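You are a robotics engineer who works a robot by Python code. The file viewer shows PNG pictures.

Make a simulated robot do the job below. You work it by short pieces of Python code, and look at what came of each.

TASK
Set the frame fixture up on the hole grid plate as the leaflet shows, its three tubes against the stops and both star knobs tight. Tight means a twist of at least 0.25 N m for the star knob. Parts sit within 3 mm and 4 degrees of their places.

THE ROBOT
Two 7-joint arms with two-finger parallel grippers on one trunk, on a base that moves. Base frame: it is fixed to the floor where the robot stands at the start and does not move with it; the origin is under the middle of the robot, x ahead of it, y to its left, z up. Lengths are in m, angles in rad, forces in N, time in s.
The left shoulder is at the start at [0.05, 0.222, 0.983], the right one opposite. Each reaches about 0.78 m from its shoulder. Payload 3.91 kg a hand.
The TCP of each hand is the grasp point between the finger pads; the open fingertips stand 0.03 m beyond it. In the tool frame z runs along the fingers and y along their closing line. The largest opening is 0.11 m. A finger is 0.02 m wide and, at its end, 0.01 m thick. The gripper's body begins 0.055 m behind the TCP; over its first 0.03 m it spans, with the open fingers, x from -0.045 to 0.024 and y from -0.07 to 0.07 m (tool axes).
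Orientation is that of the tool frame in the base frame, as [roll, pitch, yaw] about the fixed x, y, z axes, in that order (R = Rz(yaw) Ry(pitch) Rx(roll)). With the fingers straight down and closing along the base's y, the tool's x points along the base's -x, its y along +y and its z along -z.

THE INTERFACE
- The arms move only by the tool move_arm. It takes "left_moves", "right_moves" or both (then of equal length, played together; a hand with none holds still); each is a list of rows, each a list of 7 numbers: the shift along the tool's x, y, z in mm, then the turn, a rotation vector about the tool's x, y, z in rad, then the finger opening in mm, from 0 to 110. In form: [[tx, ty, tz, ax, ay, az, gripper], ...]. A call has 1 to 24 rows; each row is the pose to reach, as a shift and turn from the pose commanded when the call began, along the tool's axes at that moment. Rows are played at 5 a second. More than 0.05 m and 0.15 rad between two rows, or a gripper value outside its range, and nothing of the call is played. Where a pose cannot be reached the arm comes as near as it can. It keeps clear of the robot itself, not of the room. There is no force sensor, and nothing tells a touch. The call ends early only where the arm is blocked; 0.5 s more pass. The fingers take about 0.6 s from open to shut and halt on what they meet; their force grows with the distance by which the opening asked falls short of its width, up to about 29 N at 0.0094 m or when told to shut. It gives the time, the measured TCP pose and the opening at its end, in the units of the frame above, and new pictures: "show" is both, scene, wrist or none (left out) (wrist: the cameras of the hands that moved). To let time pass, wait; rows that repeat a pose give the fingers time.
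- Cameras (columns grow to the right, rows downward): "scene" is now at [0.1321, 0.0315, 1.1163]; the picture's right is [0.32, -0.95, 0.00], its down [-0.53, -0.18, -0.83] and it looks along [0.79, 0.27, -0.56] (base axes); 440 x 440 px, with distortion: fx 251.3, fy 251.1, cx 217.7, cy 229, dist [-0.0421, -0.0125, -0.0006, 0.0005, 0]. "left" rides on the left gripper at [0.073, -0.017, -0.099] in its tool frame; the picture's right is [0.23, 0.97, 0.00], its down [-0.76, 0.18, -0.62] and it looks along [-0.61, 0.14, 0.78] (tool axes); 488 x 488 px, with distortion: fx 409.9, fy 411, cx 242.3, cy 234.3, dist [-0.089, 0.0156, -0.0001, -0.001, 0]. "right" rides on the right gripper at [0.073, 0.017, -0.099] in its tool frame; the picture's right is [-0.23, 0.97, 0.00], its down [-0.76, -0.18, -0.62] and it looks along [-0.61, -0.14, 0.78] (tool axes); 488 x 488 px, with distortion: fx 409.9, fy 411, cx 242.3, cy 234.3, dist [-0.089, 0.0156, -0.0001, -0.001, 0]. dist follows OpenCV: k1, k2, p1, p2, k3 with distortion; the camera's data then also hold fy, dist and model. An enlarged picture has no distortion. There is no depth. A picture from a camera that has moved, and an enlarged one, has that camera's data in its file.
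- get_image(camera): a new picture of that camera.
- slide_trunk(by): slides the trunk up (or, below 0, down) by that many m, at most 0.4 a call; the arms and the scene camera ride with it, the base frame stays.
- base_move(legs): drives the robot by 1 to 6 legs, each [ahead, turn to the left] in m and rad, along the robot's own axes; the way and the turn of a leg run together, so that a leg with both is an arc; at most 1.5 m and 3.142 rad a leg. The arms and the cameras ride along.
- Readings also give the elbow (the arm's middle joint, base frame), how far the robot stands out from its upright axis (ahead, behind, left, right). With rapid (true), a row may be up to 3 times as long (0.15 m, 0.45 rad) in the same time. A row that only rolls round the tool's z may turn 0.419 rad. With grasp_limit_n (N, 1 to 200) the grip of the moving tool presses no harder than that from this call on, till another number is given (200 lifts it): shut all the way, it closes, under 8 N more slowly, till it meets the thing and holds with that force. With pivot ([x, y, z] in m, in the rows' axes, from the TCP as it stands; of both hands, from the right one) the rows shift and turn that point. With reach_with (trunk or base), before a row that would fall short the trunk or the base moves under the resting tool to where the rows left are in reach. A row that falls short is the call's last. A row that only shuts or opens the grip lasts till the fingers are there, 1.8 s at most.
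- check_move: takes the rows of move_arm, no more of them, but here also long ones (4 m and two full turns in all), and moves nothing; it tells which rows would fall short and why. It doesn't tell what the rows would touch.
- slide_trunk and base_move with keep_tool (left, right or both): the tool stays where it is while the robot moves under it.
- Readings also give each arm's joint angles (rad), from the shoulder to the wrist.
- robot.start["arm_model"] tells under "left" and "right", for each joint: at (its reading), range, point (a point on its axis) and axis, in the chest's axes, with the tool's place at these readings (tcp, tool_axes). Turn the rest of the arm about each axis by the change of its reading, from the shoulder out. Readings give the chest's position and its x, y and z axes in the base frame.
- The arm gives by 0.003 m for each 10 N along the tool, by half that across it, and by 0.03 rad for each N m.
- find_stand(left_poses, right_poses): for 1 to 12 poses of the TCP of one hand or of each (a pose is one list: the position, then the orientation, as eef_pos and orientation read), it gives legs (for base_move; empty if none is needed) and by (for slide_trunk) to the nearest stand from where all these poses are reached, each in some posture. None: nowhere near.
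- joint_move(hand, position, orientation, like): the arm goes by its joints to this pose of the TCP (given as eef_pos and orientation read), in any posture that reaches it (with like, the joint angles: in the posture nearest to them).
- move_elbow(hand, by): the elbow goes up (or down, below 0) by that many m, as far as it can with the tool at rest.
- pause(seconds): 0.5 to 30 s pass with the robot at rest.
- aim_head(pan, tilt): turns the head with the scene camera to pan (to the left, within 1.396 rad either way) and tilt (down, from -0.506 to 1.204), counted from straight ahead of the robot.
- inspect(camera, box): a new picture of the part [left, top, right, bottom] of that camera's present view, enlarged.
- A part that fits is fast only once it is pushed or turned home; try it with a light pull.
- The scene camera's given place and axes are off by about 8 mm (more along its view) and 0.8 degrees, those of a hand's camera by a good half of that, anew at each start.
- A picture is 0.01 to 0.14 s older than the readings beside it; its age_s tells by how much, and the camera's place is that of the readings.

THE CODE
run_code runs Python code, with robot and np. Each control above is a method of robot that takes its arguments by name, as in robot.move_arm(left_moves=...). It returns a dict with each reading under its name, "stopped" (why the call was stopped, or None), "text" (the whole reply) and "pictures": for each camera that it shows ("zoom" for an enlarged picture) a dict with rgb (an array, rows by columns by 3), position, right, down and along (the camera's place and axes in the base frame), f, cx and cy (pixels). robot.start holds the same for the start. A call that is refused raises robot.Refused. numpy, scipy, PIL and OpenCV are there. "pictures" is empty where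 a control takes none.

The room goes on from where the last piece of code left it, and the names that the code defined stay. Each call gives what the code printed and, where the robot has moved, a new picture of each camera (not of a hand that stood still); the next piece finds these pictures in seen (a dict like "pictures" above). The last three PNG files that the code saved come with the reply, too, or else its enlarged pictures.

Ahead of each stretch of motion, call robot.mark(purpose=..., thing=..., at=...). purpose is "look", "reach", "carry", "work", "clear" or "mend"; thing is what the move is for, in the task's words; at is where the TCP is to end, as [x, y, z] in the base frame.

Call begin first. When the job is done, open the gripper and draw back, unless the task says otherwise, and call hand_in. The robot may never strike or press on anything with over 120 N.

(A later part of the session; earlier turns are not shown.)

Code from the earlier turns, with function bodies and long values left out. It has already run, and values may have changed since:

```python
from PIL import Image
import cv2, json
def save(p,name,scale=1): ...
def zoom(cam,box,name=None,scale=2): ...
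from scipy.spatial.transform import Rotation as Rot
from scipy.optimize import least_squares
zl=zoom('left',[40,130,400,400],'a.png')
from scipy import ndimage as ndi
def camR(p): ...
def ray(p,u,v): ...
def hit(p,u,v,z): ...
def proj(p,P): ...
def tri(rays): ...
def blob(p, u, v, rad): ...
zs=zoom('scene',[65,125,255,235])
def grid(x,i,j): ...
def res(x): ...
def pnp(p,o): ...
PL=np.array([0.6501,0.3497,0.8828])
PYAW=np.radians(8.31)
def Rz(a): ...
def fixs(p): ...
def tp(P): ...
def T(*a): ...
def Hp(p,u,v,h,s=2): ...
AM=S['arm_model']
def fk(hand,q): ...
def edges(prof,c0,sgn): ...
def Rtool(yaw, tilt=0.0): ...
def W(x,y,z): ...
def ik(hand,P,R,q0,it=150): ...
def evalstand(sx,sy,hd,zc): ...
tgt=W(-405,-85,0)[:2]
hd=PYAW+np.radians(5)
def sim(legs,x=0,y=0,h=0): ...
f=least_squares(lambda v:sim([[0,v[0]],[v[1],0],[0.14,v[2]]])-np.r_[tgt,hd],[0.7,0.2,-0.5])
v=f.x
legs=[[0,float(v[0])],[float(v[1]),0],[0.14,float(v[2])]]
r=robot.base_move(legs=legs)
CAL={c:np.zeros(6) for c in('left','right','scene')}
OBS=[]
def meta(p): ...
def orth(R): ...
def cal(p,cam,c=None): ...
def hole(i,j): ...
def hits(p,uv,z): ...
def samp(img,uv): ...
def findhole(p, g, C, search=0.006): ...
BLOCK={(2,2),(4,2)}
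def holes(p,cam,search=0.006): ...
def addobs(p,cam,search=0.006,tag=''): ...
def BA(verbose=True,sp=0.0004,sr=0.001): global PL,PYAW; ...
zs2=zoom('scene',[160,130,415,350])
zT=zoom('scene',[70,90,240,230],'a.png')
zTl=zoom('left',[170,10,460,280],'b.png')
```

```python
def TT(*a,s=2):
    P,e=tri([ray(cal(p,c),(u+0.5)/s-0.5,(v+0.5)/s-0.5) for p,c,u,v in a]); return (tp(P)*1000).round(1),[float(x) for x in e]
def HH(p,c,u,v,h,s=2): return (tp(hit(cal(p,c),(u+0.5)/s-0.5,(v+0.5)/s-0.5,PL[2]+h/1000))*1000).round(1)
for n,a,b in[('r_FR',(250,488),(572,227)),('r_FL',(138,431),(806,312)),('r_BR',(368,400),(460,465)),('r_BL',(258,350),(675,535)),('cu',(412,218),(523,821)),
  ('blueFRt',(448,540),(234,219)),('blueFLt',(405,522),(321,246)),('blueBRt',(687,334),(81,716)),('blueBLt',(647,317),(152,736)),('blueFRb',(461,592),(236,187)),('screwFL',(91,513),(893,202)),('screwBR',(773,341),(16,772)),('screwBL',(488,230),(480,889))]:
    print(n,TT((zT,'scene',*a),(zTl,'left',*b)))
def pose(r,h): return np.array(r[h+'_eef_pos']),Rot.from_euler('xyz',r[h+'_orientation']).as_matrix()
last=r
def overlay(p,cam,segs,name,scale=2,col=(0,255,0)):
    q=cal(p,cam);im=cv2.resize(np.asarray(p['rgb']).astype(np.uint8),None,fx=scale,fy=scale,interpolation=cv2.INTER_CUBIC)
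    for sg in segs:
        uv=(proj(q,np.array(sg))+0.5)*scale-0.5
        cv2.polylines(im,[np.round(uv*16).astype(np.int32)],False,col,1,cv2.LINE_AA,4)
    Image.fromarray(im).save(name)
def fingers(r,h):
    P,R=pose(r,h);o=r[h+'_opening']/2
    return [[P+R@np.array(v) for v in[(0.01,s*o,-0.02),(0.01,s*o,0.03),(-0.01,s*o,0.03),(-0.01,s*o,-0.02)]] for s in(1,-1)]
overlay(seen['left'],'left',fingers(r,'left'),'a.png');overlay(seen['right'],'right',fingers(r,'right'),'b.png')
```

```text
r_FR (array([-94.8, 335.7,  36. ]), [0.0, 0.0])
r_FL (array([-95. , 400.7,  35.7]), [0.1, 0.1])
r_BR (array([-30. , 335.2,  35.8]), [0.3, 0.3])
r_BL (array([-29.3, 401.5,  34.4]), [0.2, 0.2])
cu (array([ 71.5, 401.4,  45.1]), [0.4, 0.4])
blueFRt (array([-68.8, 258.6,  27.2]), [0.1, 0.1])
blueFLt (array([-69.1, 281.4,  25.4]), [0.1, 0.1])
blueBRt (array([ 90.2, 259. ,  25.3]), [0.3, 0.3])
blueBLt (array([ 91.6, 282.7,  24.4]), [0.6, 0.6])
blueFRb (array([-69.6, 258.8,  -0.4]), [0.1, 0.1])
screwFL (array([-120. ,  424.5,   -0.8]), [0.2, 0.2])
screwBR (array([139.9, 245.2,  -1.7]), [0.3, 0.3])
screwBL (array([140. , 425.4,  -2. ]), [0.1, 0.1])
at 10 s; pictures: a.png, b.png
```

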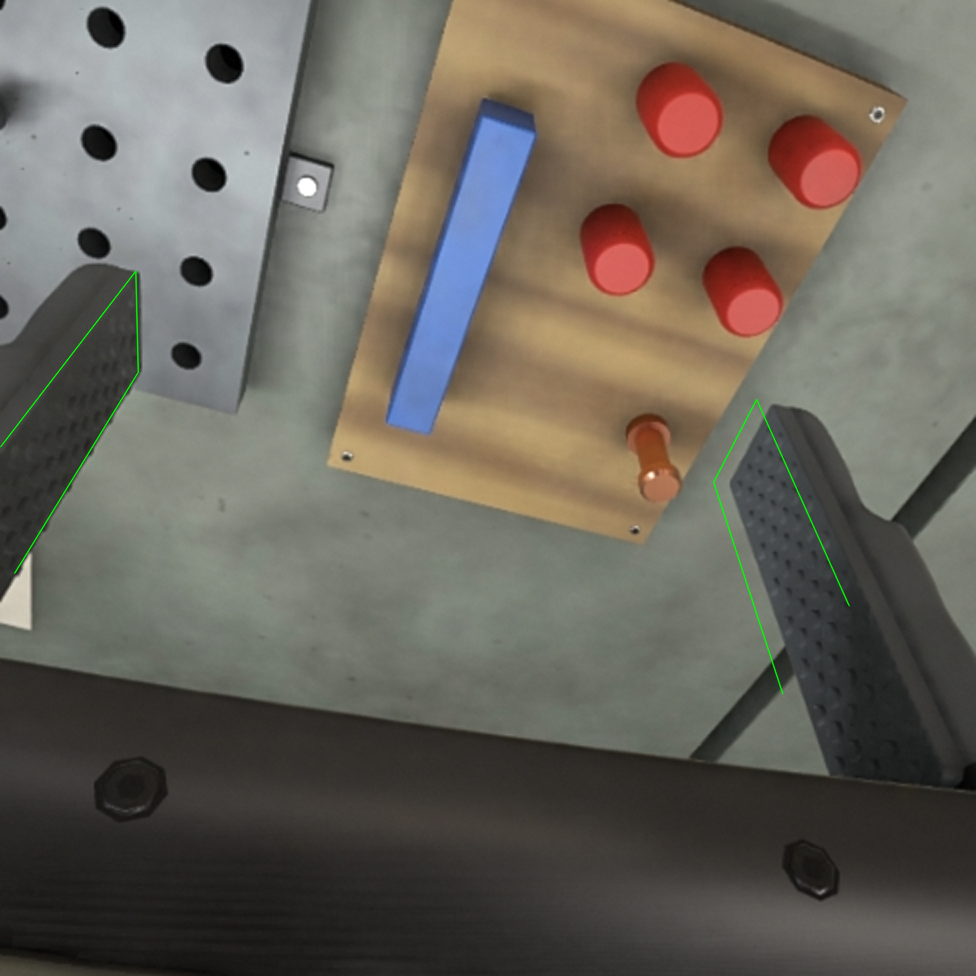

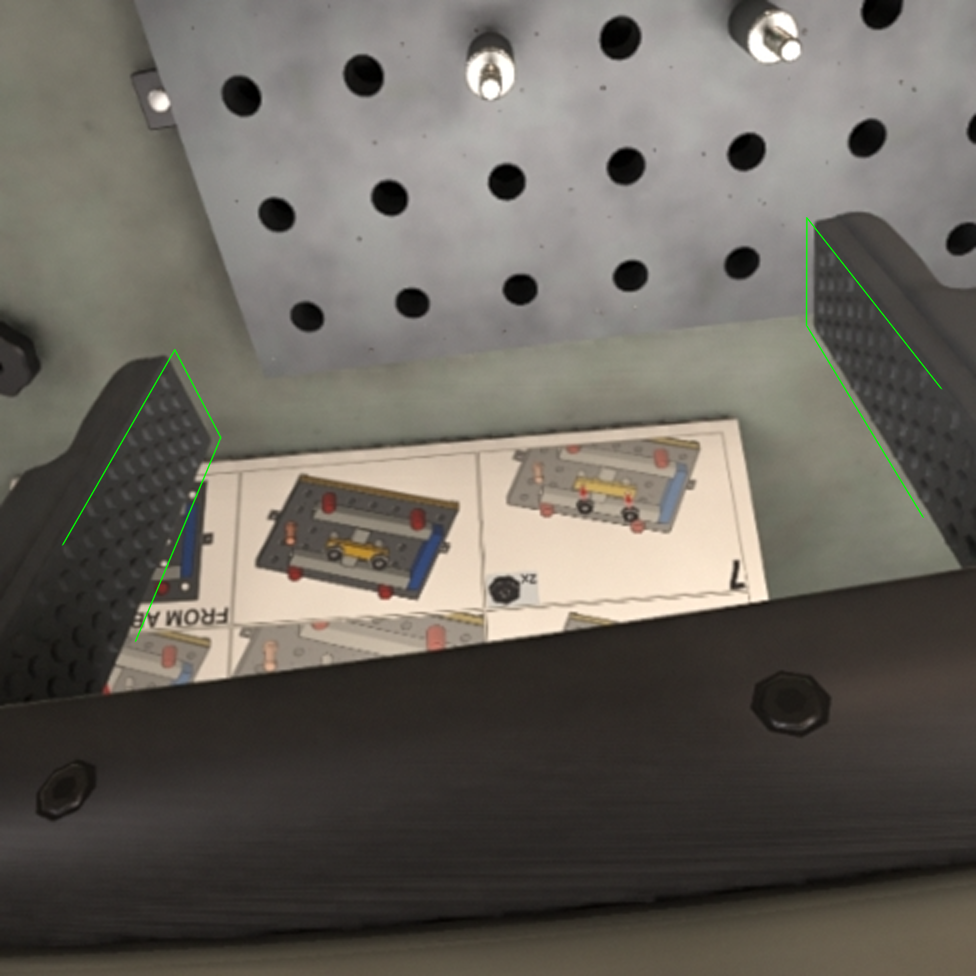

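```python
fz={('left',-1):zoom('left',[20,120,100,200]),('left',1):zoom('left',[345,185,425,265]),('right',-1):zoom('right',[45,160,125,240]),('right',1):zoom('right',[385,95,465,175])}
ims=[np.clip((np.asarray(z['rgb'])/255.)**0.6*255,0,255).astype(np.uint8) for z in fz.values()]
Image.fromarray(np.vstack([np.hstack(ims[:2]),np.hstack(ims[2:])])).save('a.png')
```

```text
at 10 s; pictures: a.png
```

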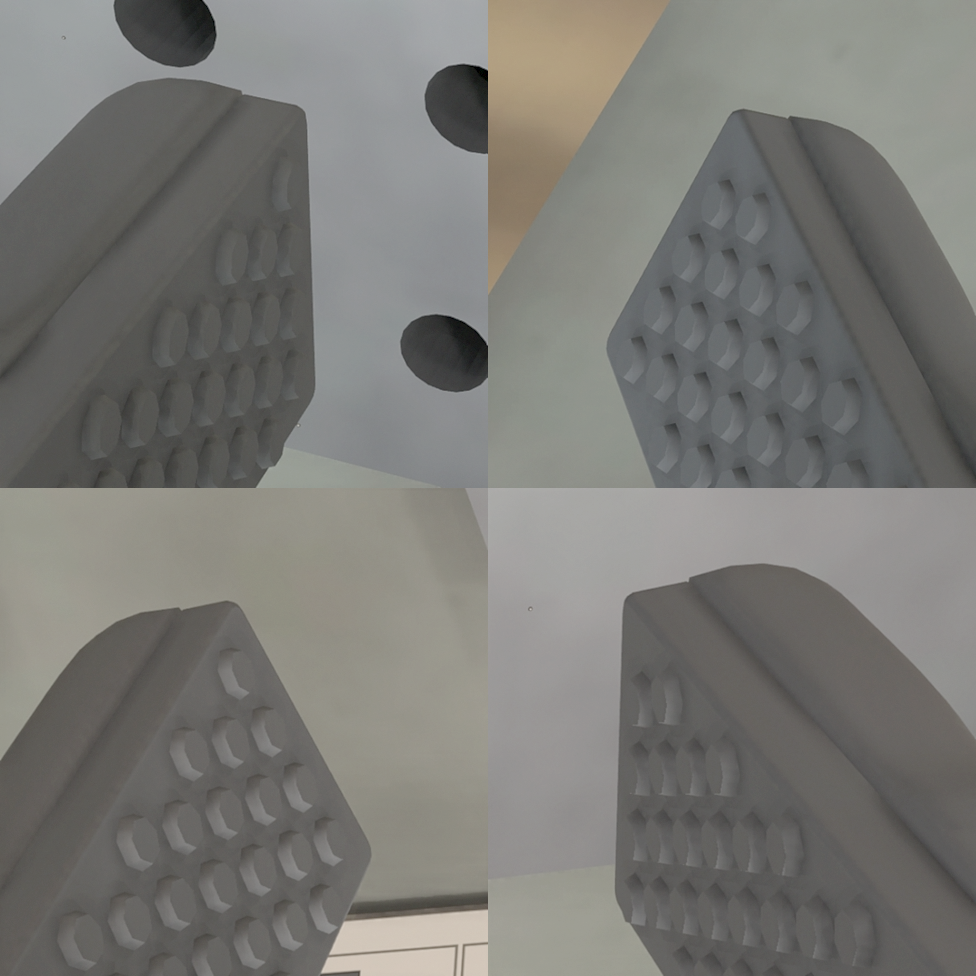

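```python
FT=[('left',-1,(304,108),(315,392)),('left',1,(249,110),(118,349)),('right',-1,(235,114),(372,367)),('right',1,(136,110),(127,422))]
FT=[(h,s,np.array([a,b],float),meta(fz[(h,s)]),pose(r,h)) for h,s,a,b in FT]
FP=np.array([0.0098,0.001,0.0297])
def BA(verbose=True,sp=0.0003,sr=0.0006):
    global PL,PYAW,FP
    cams=['left','right','scene'];N=len(OBS)
    def res(x):
        pl=x[:3];R=Rz(x[3]);r=[];fp=x[22:25]
        for k,c in enumerate(cams):
            s=1 if c=='scene' else 0.55
            r+=[x[4+6*k:7+6*k]/(0.007*s),x[7+6*k:10+6*k]/(0.010*s)]
        r+=[(fp-[0.0098,0.001,0.0297])/[0.0005,0.0007,0.0005]]
        for h,s,uv,p,(P,Rt) in FT:
            k=cams.index(h);q=cal(p,h,x[4+6*k:10+6*k])
            X=P+np.array([[fp[0],s*(0.055+fp[1]),fp[2]],[-fp[0],s*(0.055+fp[1]),fp[2]]])@Rt.T
            r+=[((proj(q,X)-uv)/5).ravel()]
        for n,ob in enumerate(OBS):
            k=cams.index(ob['cam']);e=x[25+6*n:31+6*n]
            q=cal(ob['p'],ob['cam'],x[4+6*k:10+6*k]+e)
            P=pl+np.array([[(j-2)*.05,-(i-3)*.05,0] for i,j in ob['o']])@R.T
            r+=[((proj(q,P)-np.array(list(ob['o'].values())))/0.25).ravel(),e[:3]/sp,e[3:]/sr]
        return np.concatenate(r)
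    x0=np.r_[PL,PYAW,np.concatenate([CAL[c] for c in cams]),FP,np.concatenate([ob.get('e',np.zeros(6)) for ob in OBS])]
    f=least_squares(res,x0,x_scale=0.001,loss='soft_l1',f_scale=2.5);x=f.x
    sd=np.sqrt(np.diag(np.linalg.inv(f.jac.T@f.jac)))
    PL=x[:3].copy();PYAW=x[3];FP=x[22:25].copy()
    for k,c in enumerate(cams):CAL[c]=x[4+6*k:10+6*k].copy()
    for n,ob in enumerate(OBS): ob['e']=x[25+6*n:31+6*n].copy()
    if verbose:
        print('plate',PL,np.degrees(PYAW).round(3),'sd',(sd[:4]*1000).round(2),'rms',np.std(f.fun).round(2),'FP',FP*1000)
        for k,c in enumerate(cams):print(c,(CAL[c]*1000).round(1),'sd',(sd[4+6*k:10+6*k]*1000).round(1))
        if verbose>1:
            print(f.fun[21:37].round(1))
            for ob in OBS:print('  ',ob['cam'],ob['tag'],len(ob['o']),(ob['e']*1000).round(2))
BA(2)
for n,a,b in[('r_FR',(250,488),(572,227)),('r_FL',(138,431),(806,312)),('r_BR',(368,400),(460,465)),('r_BL',(258,350),(675,535)),('cu',(412,218),(523,821))]:
    print(n,TT((zT,'scene',*a),(zTl,'left',*b)),HH(zTl,'left',*b,36))
def chest(r): return np.array(r['chest position']),np.array(r['chest axes']).T
def ikw(hand,P,R,q0,it=150):
    c,Rb=chest(last);q,e,el=ik(hand,Rb.T@(P-c),Rb.T@R,q0,it);return q,e,(tp(Rb@el+c)*1000).round()
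c,Rb=chest(last);print(Rb@fk('left',last['left_joint angles'])[0]+c,last['left_eef_pos'],Rb@fk('right',last['right_joint angles'])[0]+c,last['right_eef_pos'])
print(tp(last['left_eef_pos']),tp(last['right_eef_pos']),tp(c))
print(ikw('left',W(-30,335,110),Rtool(0),[1.35,1.2,-1.5,1.8,1.6,-1.4,0.5]))
print(ikw('right',W(10,-457,160),Rtool(0),last['right_joint angles']))
```

```text
plate [0.6451 0.3516 0.8776] 8.439 sd [0.68 0.42 1.07 1.11] rms 0.35 FP [ 9.6973  0.5804 29.7324]
left [ 2.7 -6.4  0.9  0.9 -0.3 -3.6] sd [0.2 0.4 1.2 0.9 1.1 1. ]
right [ 0.8 -0.5  6.3 -7.1 -3.4 -8.1] sd [0.4 0.5 1.2 2.1 2.3 1.1]
scene [  2.3   2.5 -11.9  -5.8  -8.2   8.8] sd [0.7 0.7 1.2 0.8 1.  1. ]
[-0.4  0.  -0.7  1.1  0.  -0.3 -0.1 -0.3  0.2 -0.   0.6  0.1  0.   0.2  0.  -1. ]
   left start 31 [ 0.19 -0.01  0.26 -0.17  0.05 -0.1 ]
   scene start 16 [-0.09 -0.13  0.08  0.12 -0.2  -0.02]
   left stand 7 [ 0.2  -0.16 -0.14  0.25  0.18  0.2 ]
   right stand 14 [-0.26  0.19 -0.01 -0.18 -0.22 -0.04]
   scene stand 32 [ 0.1   0.13 -0.1  -0.14  0.17  0.05]
r_FR (array([-94.6, 335.5,  36.1]), [0.2, 0.2]) [-94.4 335.4  36. ]
r_FL (array([-94.7, 400.6,  35.7]), [0.3, 0.3]) [-94.4 400.3  36. ]
r_BR (array([-29.8, 335. ,  35.9]), [0.1, 0.1]) [-29.9 335.   36. ]
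r_BL (array([-29. , 401.4,  34.4]), [0.1, 0.1]) [-29.6 400.6  36. ]
cu (array([ 71.7, 401.1,  45.3]), [0.2, 0.2]) [ 78.1 406.   36. ]
[0.5284 0.5903 1.1537] [0.5294, 0.5892, 1.154] [0.6528 0.3021 1.1244] [0.6527, 0.3022, 1.1239]
[-0.0796  0.252   0.2764] [ 0.0002 -0.05    0.2463] [-0.401  -0.0872  0.2555]
(array([ 1.7148,  1.3176, -1.5936,  1.8011,  1.6328, -1.6759,  0.4013]), np.float64(2.487138350822596e-16), array([-301.,  428.,  269.]))
(array([ 1.8846,  1.3884, -1.6085,  1.8407, -1.4414,  1.8161, -2.5892]), np.float64(2.734233075074473e-16), array([-238., -586.,  277.]))
at 10 s; pictures: none, as the robot has not moved
```

```python
CMD={};GR={'left':110.,'right':110.}
for h in('left','right'): CMD[h]=pose(last,h)
def yawof(R):
    x=-R[:,0];y=R[:,1];return np.degrees(np.arctan2(-y[0],y[1])-PYAW+np.pi)%360-180
def st(r=None,hands=('left','right')):
    r=r or last
    for h in hands:
        P,R=pose(r,h);Pc,Rc=CMD[h]
        print(h,'t=%.1f'%r['time'],'at',(tp(P)*1000).round(1),'yaw %.1f'%yawof(R),'lag',(Rz(PYAW).T@(P-Pc)*1000).round(2),(Rz(PYAW).T@Rot.from_matrix(R@Rc.T).as_rotvec()*1000).round(1),'open %.1f'%(r[h+'_opening']*1000),'q',np.round(r[h+'_joint angles'],2),'stopped',r['stopped'])
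def plan(h,wps,vmax=0.23,wmax=0.68,acc=0.6):
    # wps: dict(P,R,g,v (speed limit on the way to it),b (blend radius)); returns list of (P,R,g), one per 0.2 s
    P0,R0=CMD[h];K=[dict(P=P0,R=R0,g=GR[h],b=0)]
    for w in wps:
        w=dict(w);w.setdefault('P',K[-1]['P']);w.setdefault('R',K[-1]['R']);w.setdefault('g',K[-1]['g']);w.setdefault('b',0);w.setdefault('v',vmax);K.append(w)
    n=len(K)-1;L=[np.linalg.norm(K[k+1]['P']-K[k]['P']) for k in range(n)]
    RV=[Rot.from_matrix(K[k+1]['R']@K[k]['R'].T).as_rotvec() for k in range(n)]
    def at(u):
        k=min(int(u),n-1);t=u-k;P=K[k]['P']*(1-t)+K[k+1]['P']*t
        for c in(k,k+1):
            if 0<c<n and K[c]['b']>0 and L[c-1]>1e-6 and L[c]>1e-6:
                a=min(K[c]['b']/L[c-1],0.5);b=min(K[c]['b']/L[c],0.5)
                if c-a<=u<=c+b:
                    s=0.5*(u-c+a)/a if u<c else 0.5+0.5*(u-c)/b
                    A=K[c]['P']+(K[c-1]['P']-K[c]['P'])*a;B=K[c]['P']+(K[c+1]['P']-K[c]['P'])*b
                    P=(1-s)**2*A+2*s*(1-s)*K[c]['P']+s*s*B
        return P,Rot.from_rotvec(RV[k]*t).as_matrix()@K[k]['R'],k,t
    U=np.linspace(0,n,n*80+1);D=[at(u) for u in U]
    ds=np.array([max(np.linalg.norm(D[i+1][0]-D[i][0]),np.linalg.norm(RV[D[i][2]])/80*vmax/wmax,1e-7) for i in range(len(U)-1)])
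    v=np.array([K[d[2]+1]['v'] for d in D],float);v[0]=min(v[0],0.04);v[-1]=min(v[-1],0.015)
    for c in range(1,n):
        if K[c]['b']==0 and L[c-1]>1e-6 and L[c]>1e-6 and (K[c]['P']-K[c-1]['P'])@(K[c+1]['P']-K[c]['P'])/L[c-1]/L[c]<0.9: v[c*80]=0.01
    for i in range(1,len(v)): v[i]=min(v[i],np.sqrt(v[i-1]**2+2*acc*ds[i-1]))
    for i in range(len(v)-2,-1,-1): v[i]=min(v[i],np.sqrt(v[i+1]**2+2*acc*ds[i]))
    t=np.r_[0,np.cumsum(2*ds/(v[1:]+v[:-1]))];N=max(1,int(np.ceil(t[-1]/0.2)));out=[]
    for m in range(1,N+1):
        P,R,k,tt=at(np.interp(t[-1]*m/N,t,U));out.append((P,R,K[k+1]['g']))
    return out
def torows(h,seq):
    P0,R0=CMD[h]
    return [[float(a) for a in np.r_[R0.T@(P-P0)*1000,Rot.from_matrix(R0.T@R).as_rotvec(),g]] for P,R,g in seq]
def play(seqs,show='none',**kw):
    global last
    N=max(len(s) for s in seqs.values());seqs={h:s+[s[-1]]*(N-len(s)) for h,s in seqs.items()}
    for a in range(0,N,24):
        args={h+'_moves':torows(h,s[a:a+24]) for h,s in seqs.items()}
        last=robot.move_arm(**args,**kw,**({'show':show} if show!='none' else {}))
        for h,s in seqs.items(): e=s[a:a+24][-1];CMD[h]=(e[0],e[1]);GR[h]=e[2]
        if last['stopped'] or 'short' in last['text']:
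            print(last['text']);raise RuntimeError('stopped')
    return last
def go(h,*wps,**kw):
    pk={k:kw.pop(k) for k in('vmax','wmax','acc') if k in kw}
    return play({h:plan(h,wps,**pk)},**kw)
def grip(h,g,**kw): return play({h:[(CMD[h][0],CMD[h][1],g)]},**kw)
def check(seqs):
    N=max(len(s) for s in seqs.values());seqs={h:s+[s[-1]]*(N-len(s)) for h,s in seqs.items()}
    step=int(np.ceil(N/24));print(N,'rows:',robot.check_move(**{h+'_moves':torows(h,s[::-1][::step][::-1]) for h,s in seqs.items()})['text'])
def mark(pu,th,P): robot.mark(purpose=pu,thing=th,at=[float(a) for a in P])
def eul(R): return [float(a) for a in Rot.from_matrix(R).as_euler('xyz')]
Pt=W(-30,335,140);q1=ikw('left',Pt,Rtool(0),[1.35,1.2,-1.5,1.8,1.6,-1.4,0.5])[0];q0=np.array(last['left_joint angles'])
for s in np.linspace(0,1,6):
    P,R_,pts,_=fk('left',q0+(q1-q0)*s);print((tp(Rb@P+c)*1000).round(),R_[:,2].round(2),(tp(Rb@pts[3]+c)*1000).round())
print(q1)
mark('reach','red stop',W(-30,335,36))
last=robot.joint_move(hand='left',position=[float(a) for a in Pt],orientation=eul(Rtool(0)),like=[float(a) for a in q1]);CMD['left']=(Pt,Rtool(0))
print(last['text']);st()
```

```text
[-80. 253. 276.] [-0.  0. -1.] [-344.  369.  443.]
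[-111.  345.  263.] [ 0.08 -0.07 -0.99] [-407.  399.  395.]
[-125.  386.  214.] [ 0.1  -0.18 -0.98] [-427.  421.  330.]
[-106.  381.  162.] [ 0.07 -0.25 -0.97] [-403.  434.  276.]
[-67. 354. 135.] [ 0.02 -0.2  -0.98] [-352.  436.  257.]
[-30. 335. 140.] [ 0.  0. -1.] [-299.  427.  280.]
[ 1.8416  1.3017 -1.647   1.7803  1.6804 -1.7364  0.3999]
time: 14.1
left_eef_pos: [0.5666, 0.6786, 1.0178]
left_orientation: [3.14, -0.001, -2.993]
left_opening: 0.11
left_joint angles: [1.773, 1.304, -1.566, 1.782, 1.665, -1.756, 0.403]
left_elbow: [0.2908, 0.7333, 1.1544]
right_eef_pos: [0.6528, 0.302, 1.1242]
right_orientation: [3.141, 0.003, -2.909]
right_opening: 0.1101
right_joint angles: [2.082, 0.218, -1.621, 1.499, -1.077, 1.667, -1.85]
right_elbow: [0.6245, 0.0158, 1.2751]
trunk travel left (down, up): [-0.375, 0.108]
robot x, y, heading: [0.2632, 0.2044, 0.235]
stands out: [0.451, 0.293, 0.563, 0.324]
chest position: [0.2616, 0.2067, 1.134]
chest axes: [[0.9732, 0.23, 0.0001], [-0.23, 0.9732, 0.0], [-0.0001, -0.0001, 1.0]]
head pan, tilt: [0.501, 0.949]
left t=14.1 at [-29.7 335.  140.2] yaw 0.1 lag [ 0.31 -0.01  0.16] [1.6 1.  1.3] open 110.0 q [ 1.77  1.3  -1.57  1.78  1.66 -1.76  0.4 ] stopped None
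right t=14.1 at [  0.3 -50.2 246.6] yaw 4.9 lag [ 0.07 -0.21  0.3 ] [ 0.2 -2.  -0. ] open 110.1 q [ 2.08  0.22 -1.62  1.5  -1.08  1.67 -1.85] stopped None
at 14 s; pictures: scene, left
```

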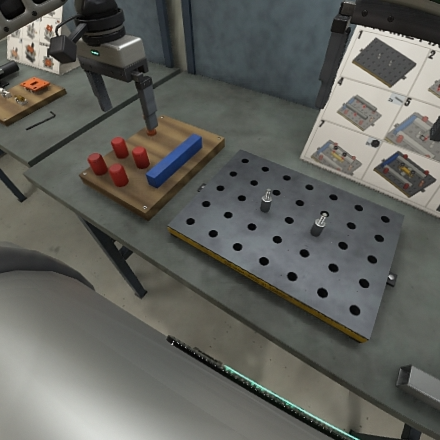

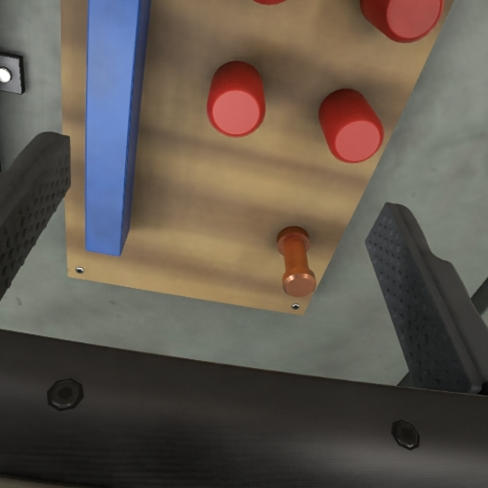

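```python
def zoomat(cam,P,half,name=None,scale=2):
    p=cal(robot.get_image(camera=cam)['pictures'][cam],cam);uv=proj(p,P)[0];d=(np.array(P)-p['position'])@p['along'];hp=p['f']*half/d
    n=p['rgb'].shape[0];b=[max(0,uv[0]-hp),max(0,uv[1]-hp),min(n,uv[0]+hp),min(n,uv[1]+hp)]
    return zoom(cam,b,name,scale)
def fitcircle(p,cam,C,r,search=0.003,R=np.eye(3),th=None,fixr=False,sign=0,chan=None):
    q=cal(p,cam);img=np.asarray(p['rgb']).astype(float);C=np.array(C,float)
    th=np.radians(np.arange(0,360,5.)) if th is None else np.radians(th)
    D=np.c_[np.cos(th),np.sin(th),0*th]@R.T
    for it in range(3):
        s=search if it==0 else min(search,0.001);rs=np.linspace(r-s,r+s,61)
        uv=proj(q,(C+D[:,None]*rs[None,:,None]).reshape(-1,3))
        pr=np.stack([samp(img[...,k],uv).reshape(len(th),61) for k in range(3)],-1)
        G=np.gradient(ndi.gaussian_filter1d(pr,max(1,0.00012/(rs[1]-rs[0])),axis=1),axis=1)
        G=np.linalg.norm(G,axis=2) if chan is None else np.maximum(0,G@np.array(chan,float))
        ok=~np.isnan(G).any(1);k=np.nan_to_num(G).argmax(1);ok&=(k>1)&(k<59)
        E=np.c_[np.cos(th),np.sin(th)][ok]*rs[k[ok]][:,None]
        f=least_squares(lambda x:(np.linalg.norm(E-x[:2],axis=1)-(r if fixr else x[2]))*1000,[0,0,r],loss='cauchy',f_scale=0.15)
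        C=C+R@np.r_[f.x[:2],0];r=r if fixr else f.x[2]
    return C,r,float(np.mean(np.abs(f.fun)<0.2)*ok.mean())
zh=zoom('left',[190,40,410,320],'a.png')
for n,x,y in(('BR',-30,335),('BL',-30,400)):
    rays=[]
    for p_,cm in((zh,'left'),(zTl,'left'),(zT,'scene')):
        C,rr,ql=fitcircle(p_,cm,W(x,y,36),0.0115,chan=[0,-1,-1]);o=cal(p_,cm)['position'];rays.append((o,(C-o)/np.linalg.norm(C-o)))
        print(n,cm,(tp(C)*1000).round(2),round(rr*1000,2),round(ql,2))
    P,e=tri(rays);print(' tri',(tp(P)*1000).round(2),e)
print('cu',TT((zT,'scene',412,218),(zTl,'left',523,821)))
def circ(C,r,R=np.eye(3)): th=np.linspace(0,2*np.pi,50);return C+np.c_[np.cos(th),np.sin(th),0*th]@R.T*r
overlay(zh,'left',[circ(W(-30,335,36),0.0115),circ(W(-30,335,-2),0.015),circ(W(-30,400,36),0.0115),circ(W(-30,400,-2),0.015),circ(W(70,400,46),0.0075),circ(W(70,400,-2),0.011)],'a.png')
```

```text
BR left [-30.34 335.59  36.  ] 11.52 1.0
BR left [-28.97 335.42  36.  ] 11.57 0.93
BR scene [-29.06 336.4   36.  ] 11.33 0.38
 tri [-29.89 335.35  36.79] [np.float64(0.7), np.float64(0.6), np.float64(0.1)]
BL left [-30.54 401.21  36.  ] 11.57 1.0
BL left [-29.02 400.76  36.  ] 11.53 0.86
BL scene [-28.84 401.61  36.  ] 11.27 0.43
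 tri [-29.85 400.63  36.68] [np.float64(1.0), np.float64(0.6), np.float64(0.4)]
cu (array([ 71.7, 401.1,  45.3]), [0.2, 0.2])
at 14 s; pictures: a.png
```

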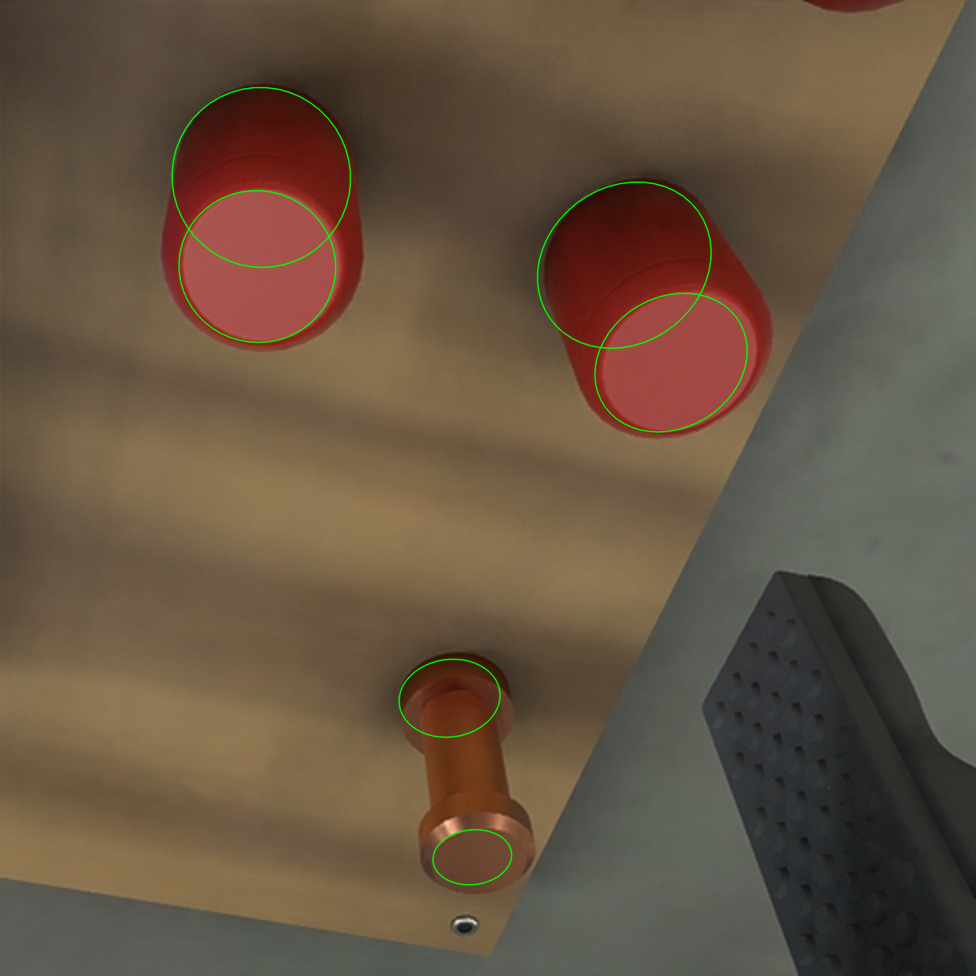

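```python
mark('reach','red stop',W(-30.3,335.5,36))
go('left',dict(P=W(-30.3,335.5,75),g=50),dict(P=W(-30.3,335.5,36),v=0.12));st(hands=['left'])
grip('left',0);st(hands=['left'])
zg=zoom('left',[150,100,340,330],'a.png')
```

```text
left t=15.4 at [-30.2 334.7  35.1] yaw 0.1 lag [ 0.05 -0.83 -0.94] [1.6 2.  1.3] open 49.8 q [ 1.55  1.32 -1.65  1.81  1.54 -1.48  0.4 ] stopped None
left t=16.4 at [-30.2 334.8  34.9] yaw 0.1 lag [ 0.07 -0.73 -1.14] [1.6 2.  1.3] open 29.5 q [ 1.55  1.32 -1.65  1.81  1.54 -1.48  0.4 ] stopped None
at 16 s; pictures: scene, left, a.png
```

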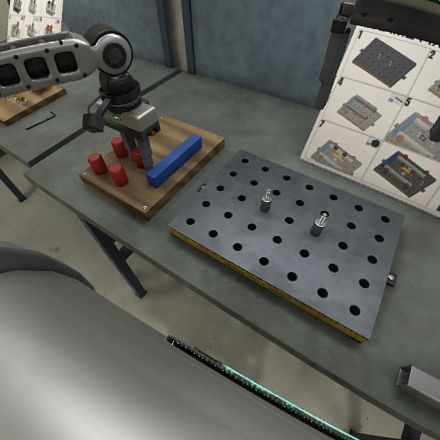

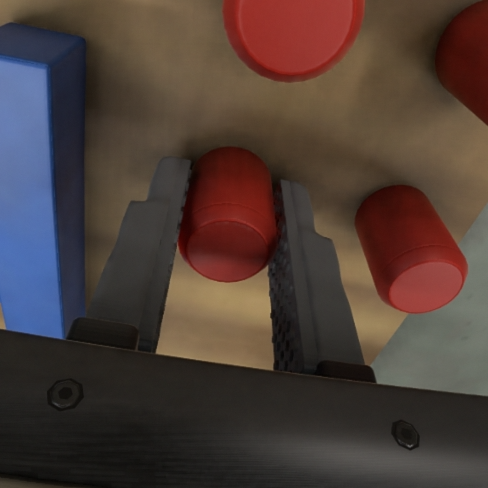

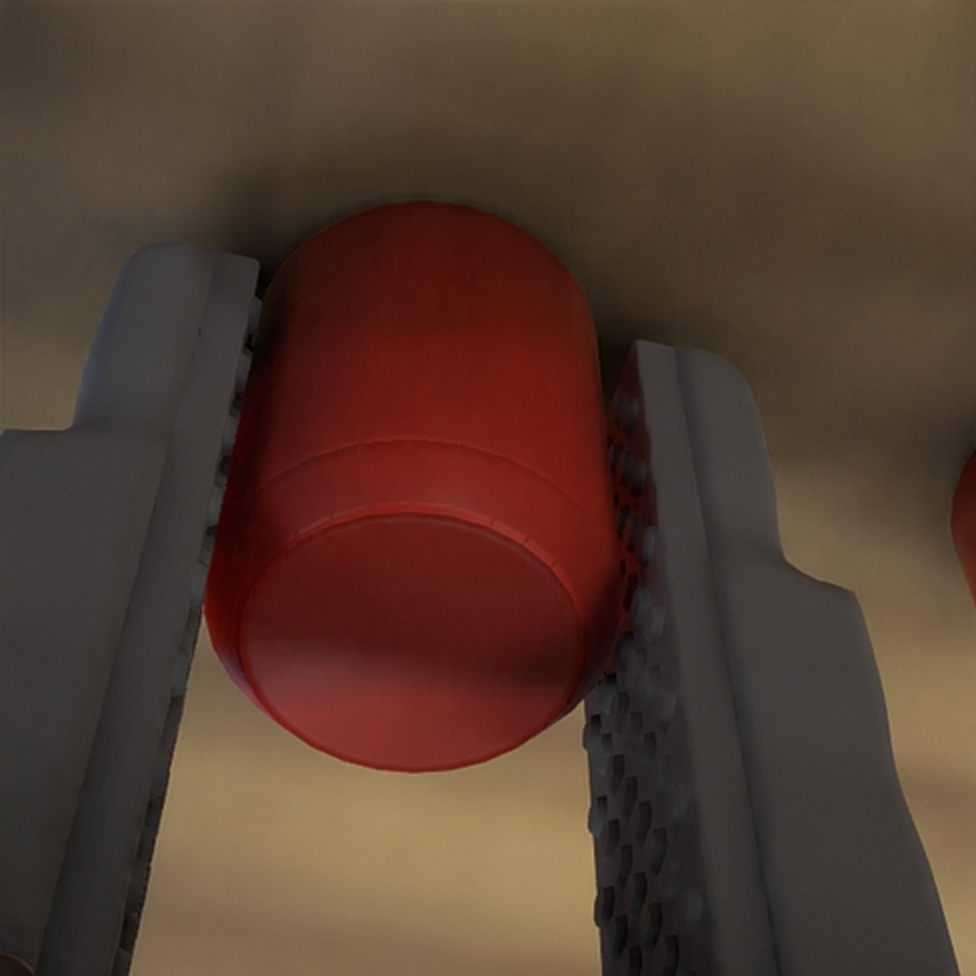

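```python
sl=plan('left',[dict(P=W(-30.3,335.5,62),v=0.08),dict(P=W(-30.3,335.5,118),b=0.03),dict(P=W(100,100,112),b=0.03),dict(P=W(100,100,76))])
sr=plan('right',[dict(P=W(20,-460,190),R=Rtool(0),g=60)])
check({'left':sl,'right':sr})
mark('carry','red stop',W(100,100,38))
play({'left':sl,'right':sr});st()
zg=zoom('left',[150,60,340,310],'a.png')
P,R=pose(last,'left');zsc=zoomat('scene',P+[0,0,-0.04],0.05,'b.png')
```

```text
11 rows: every row is in reach
left t=19.2 at [100.6  98.2  74.4] yaw 0.0 lag [ 0.57 -1.79 -1.64] [-3.6 -0.   0.3] open 0.0 q [ 1.62  0.52 -1.62  1.41  1.62 -1.55  0.8 ] stopped None
right t=19.2 at [  21.5 -458.8  191.2] yaw -0.1 lag [1.46 1.19 1.16] [ 2.6  2.  -1.7] open 60.0 q [ 2.03  1.33 -1.69  1.75 -1.4   1.87 -2.62] stopped None
at 19 s; pictures: scene, right, left, a.png, b.png
```

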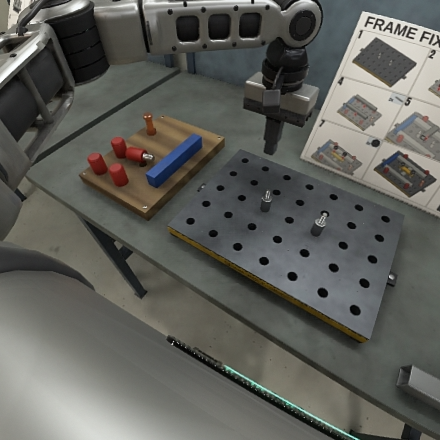

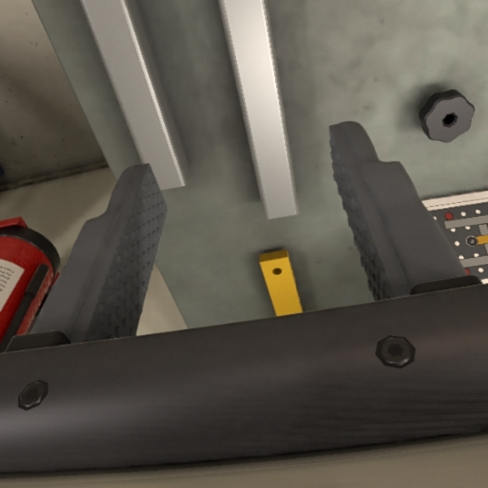

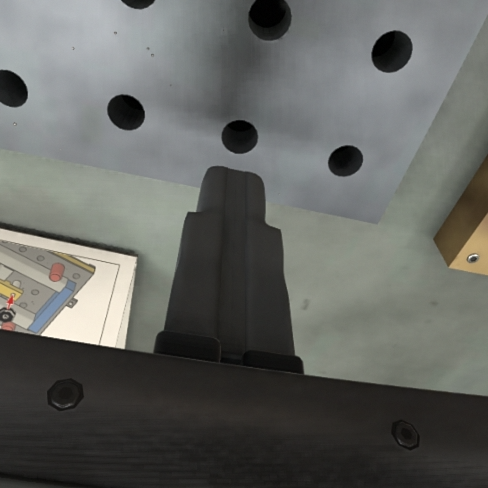

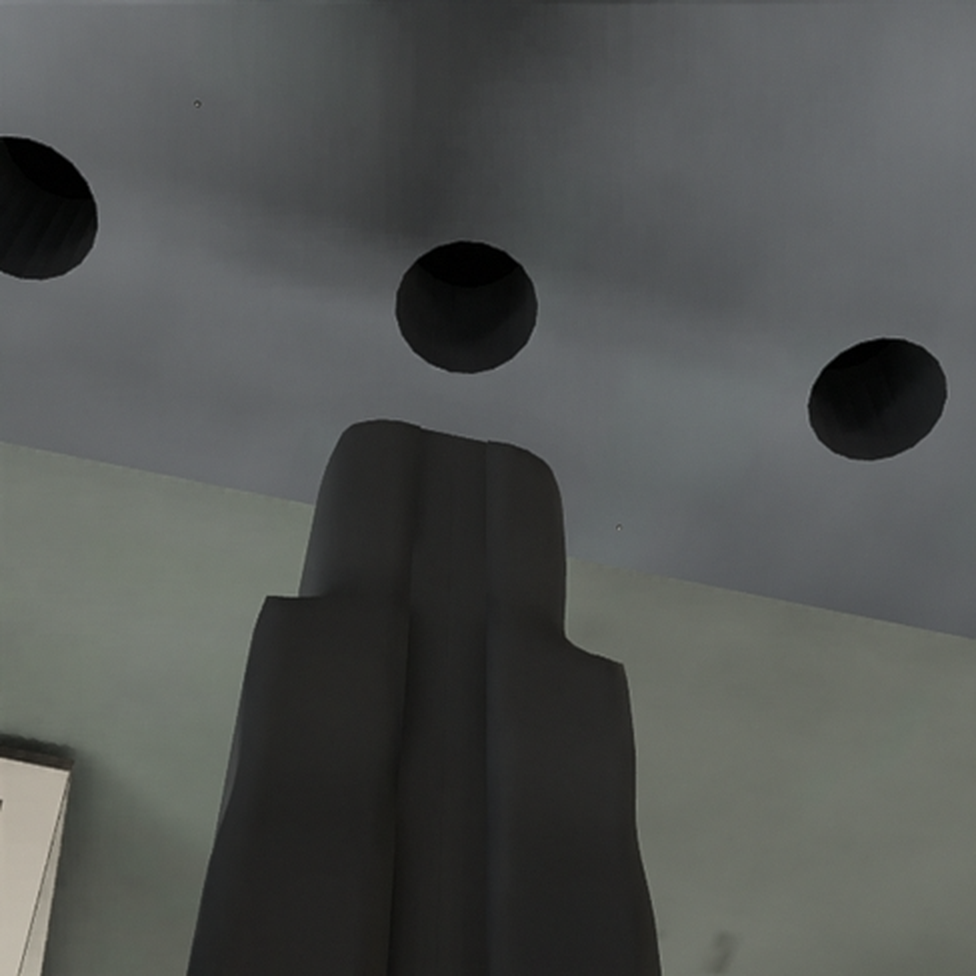

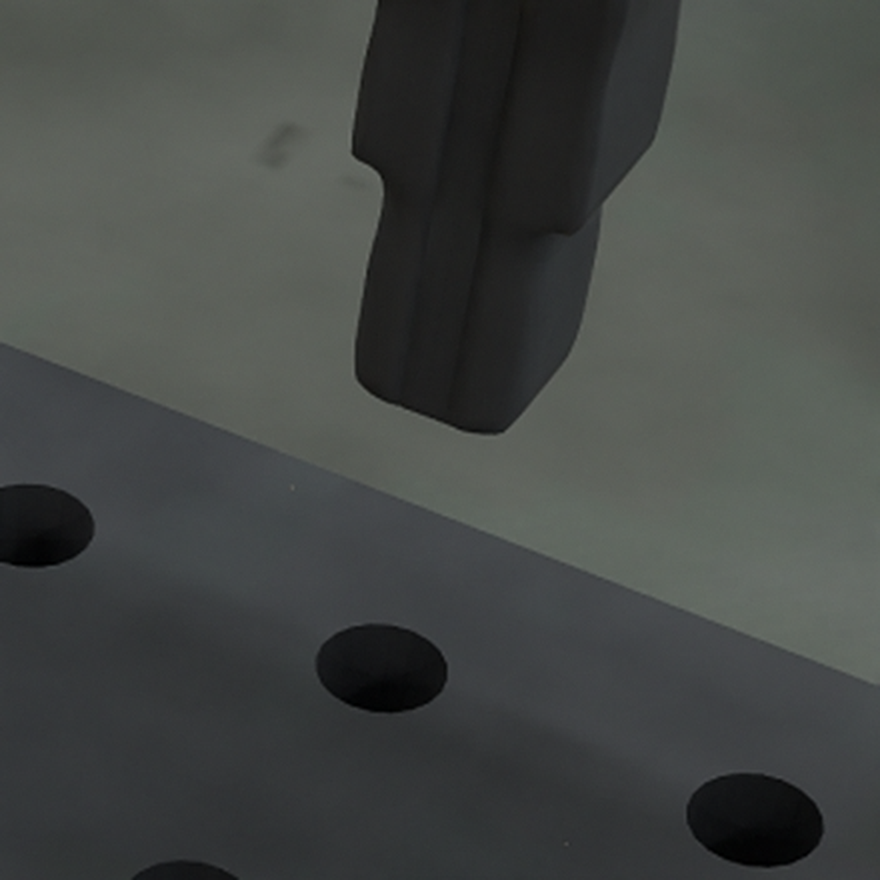

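```python
zm=zoom('scene',[105,130,170,185],'a.png')
print(last['text'])
print(np.round(torows.__defaults__ or 0))
print([ (tp(s[0])*1000).round(0).tolist()+[s[2]] for s in sl])
```

```text
time: 19.2
left_eef_pos: [0.7302, 0.4635, 0.952]
left_orientation: [-3.138, 0.0, -2.994]
left_opening: 0.0
left_joint angles: [1.623, 0.524, -1.618, 1.412, 1.621, -1.553, 0.803]
left_elbow: [0.4919, 0.6256, 1.1448]
right_eef_pos: [0.7337, -0.0991, 1.0688]
right_orientation: [3.139, -0.002, -2.996]
right_opening: 0.06
right_joint angles: [2.026, 1.332, -1.688, 1.751, -1.4, 1.869, -2.618]
right_elbow: [0.5077, -0.2528, 1.1694]
left joints allow a turn about the tool's z of: [3.665, -2.094]
right joints allow a turn about the tool's z of: [5.585, -0.349]
trunk travel left (down, up): [-0.375, 0.108]
robot x, y, heading: [0.2632, 0.2044, 0.235]
stands out: [0.563, 0.293, 0.418, 0.566]
chest position: [0.2632, 0.2067, 1.1326]
chest axes: [[0.9732, 0.23, 0.0], [-0.23, 0.9732, -0.0001], [0.0, 0.0001, 1.0]]
head pan, tilt: [0.501, 0.949]
0
[[-30.0, 336.0, 50.0, 0], [-30.0, 336.0, 65.0, 0], [-30.0, 335.0, 95.0, 0], [-15.0, 308.0, 117.0, 0], [6.0, 270.0, 116.0, 0], [27.0, 232.0, 115.0, 0], [48.0, 194.0, 114.0, 0], [69.0, 156.0, 113.0, 0], [90.0, 118.0, 112.0, 0], [100.0, 100.0, 89.0, 0], [100.0, 100.0, 76.0, 0]]
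at 19 s; pictures: a.png
```

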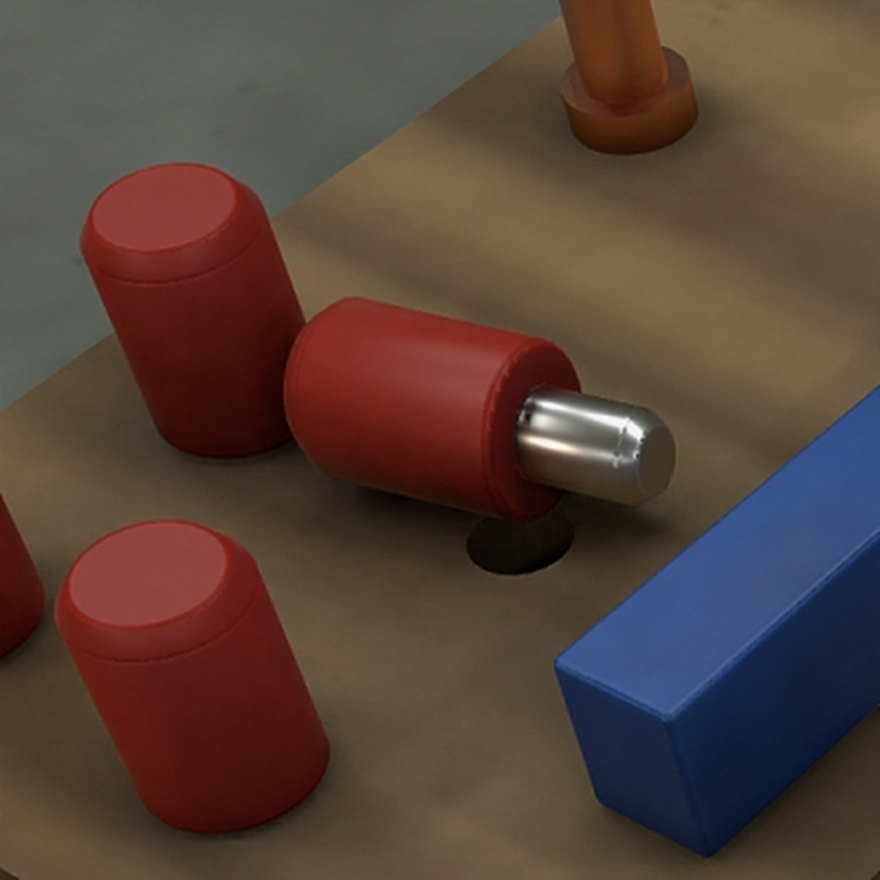

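```python
print(addobs(zoom('left',[0,0,488,300]),'left',0.005,'over100,100'))
BA(2)
# lying stop: axis is 15 mm over the tray
for n,uv in dict(tip=(656,461),base=(531,430),top=(330,380)).items(): print(n,HH(zm,'scene',*uv,13))
print('hole',HH(zm,'scene',521,541,-2), fitcircle(zm,'scene',W(-30,335,-2),0.008,th=np.arange(100,300,5.)))
for x,y in((-95,335),(-30,400)):
    C,rr,ql=fitcircle(zm,'scene',W(x,y,36),0.0115,chan=[0,-1,-1]);print((tp(C)*1000).round(2),rr,ql)
def cyl(A,B,r,q):
    a=(B-A)/np.linalg.norm(B-A);u=np.cross(a,q['position']-A);u/=np.linalg.norm(u);R=np.c_[u,np.cross(a,u),a]
    return [circ(A,r,R),circ(B,r,R),[A+u*r,B+u*r],[A-u*r,B-u*r]]
tip=W(*HH(zm,'scene',656,461,13));base=W(*HH(zm,'scene',531,430,13));a=(tip-base)/np.linalg.norm(tip-base);print(np.linalg.norm(tip-base))
q=cal(zm,'scene');overlay(zm,'scene',cyl(base,base-a*0.034,0.015,q)+cyl(base,tip,0.008,q)+[circ(W(-30,335,-2),0.008)]+cyl(W(-30,400,-2),W(-30,400,32),0.015,q),'a.png')
```

```text
5
plate [0.6448 0.3522 0.8776] 8.516 sd [0.67 0.33 1.06 0.98] rms 0.4 FP [ 9.6894  0.5499 29.7519]
left [ 2.5 -6.5  1.1  1.   1.  -4.5] sd [0.2 0.4 1.2 0.9 1.  0.9]
right [ 0.4 -0.4  6.4 -6.3 -1.  -8.3] sd [0.4 0.5 1.2 2.  2.  1.1]
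scene [  2.2   2.5 -11.9  -5.8  -9.1   7.9] sd [0.7 0.7 1.2 0.8 1.  0.9]
[-0.3 -0.2 -0.7  0.9  0.2 -0.1 -0.  -0.1  0.1 -0.1  0.5  0.  -0.   0.4 -0.1 -0.9]
   left start 31 [ 0.3  -0.11  0.04 -0.15  0.01 -0.16]
   scene start 16 [-0.02 -0.14  0.09  0.14 -0.12  0.07]
   left stand 7 [ 0.5  -0.38 -0.23  0.53  0.45  0.44]
   right stand 14 [-0.13  0.16 -0.05 -0.16 -0.1  -0.06]
   scene stand 32 [ 0.02  0.15 -0.11 -0.16  0.08 -0.04]
   left over100,100 5 [-0.55  0.31  0.34 -0.28 -0.28 -0.23]
tip [-14.8 313.5  13. ]
base [-20.  336.3  13. ]
top [-28.6 373.9  13. ]
hole [-30.2 334.2  -2. ] (array([0.5657, 0.6787, 0.8756]), np.float64(0.008895984119464075), 0.975)
[-93.65 336.7   36.  ] 0.011394497985303004 1.0
[-29.   401.82  36.  ] 0.011383207129411772 0.9305555555555556
0.023385465571589527
at 19 s; pictures: a.png
```

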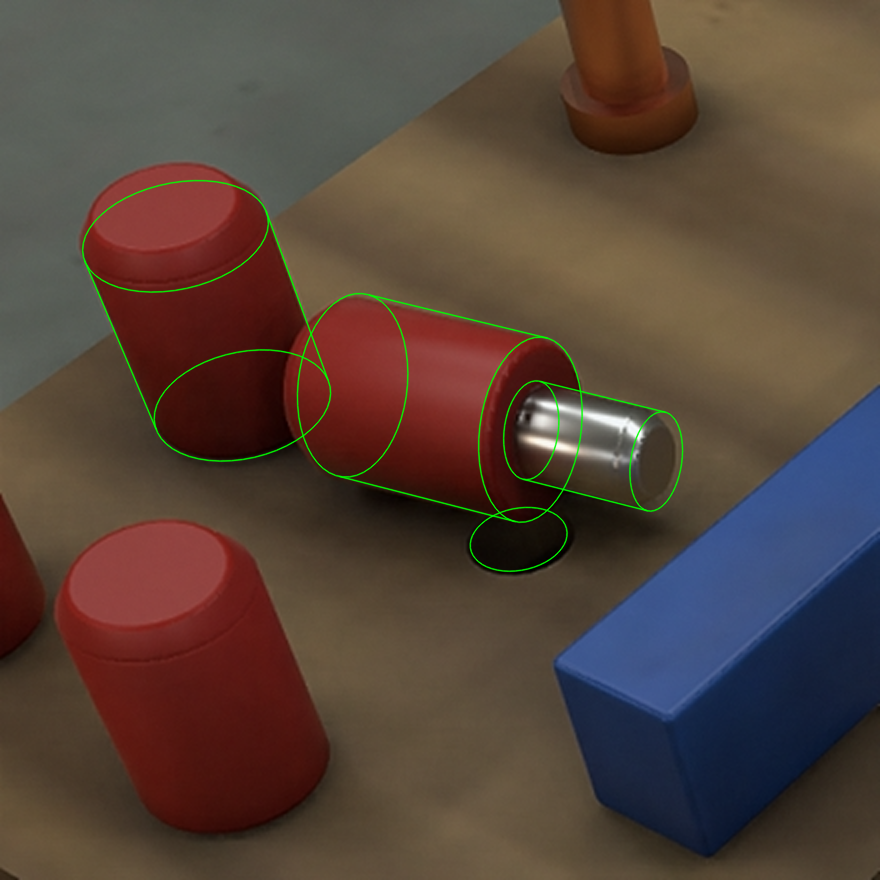

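```python
mark('reach','red stop',W(-95,335.5,36))
go('left',dict(P=W(60,148,100),g=50,b=0.04),dict(P=W(-95,335.5,105),b=0.02),dict(P=W(-95,335.5,80)));st(hands=['left'])
zh=zoomat('left',W(-95,335,25),0.035,'a.png')
for z in(36,37):
    C,rr,ql=fitcircle(zh,'left',W(-95,335,z),0.0115,chan=[0,-1,-1]);print((tp(C)*1000).round(2),rr,ql)
C,rr,ql=fitcircle(zh,'left',W(-95,335,-2.5),0.015,th=np.arange(110,250,4.),fixr=True);print((tp(C)*1000).round(2),rr,ql)
```

```text
left t=21.4 at [-94.8 334.8  80.6] yaw -0.1 lag [ 0.2  -0.74  0.59] [ 1.6  1.  -0.7] open 50.6 q [ 1.6   1.54 -1.56  2.06  1.59 -1.61  0.43] stopped None
[-94.51 335.39  36.  ] 0.011574046059422567 1.0
[-95.09 335.29  37.  ] 0.011490190238960394 1.0
[-95.02 335.49  -2.5 ] 0.015 0.9428571428571428
at 21 s; pictures: scene, left, a.png
```

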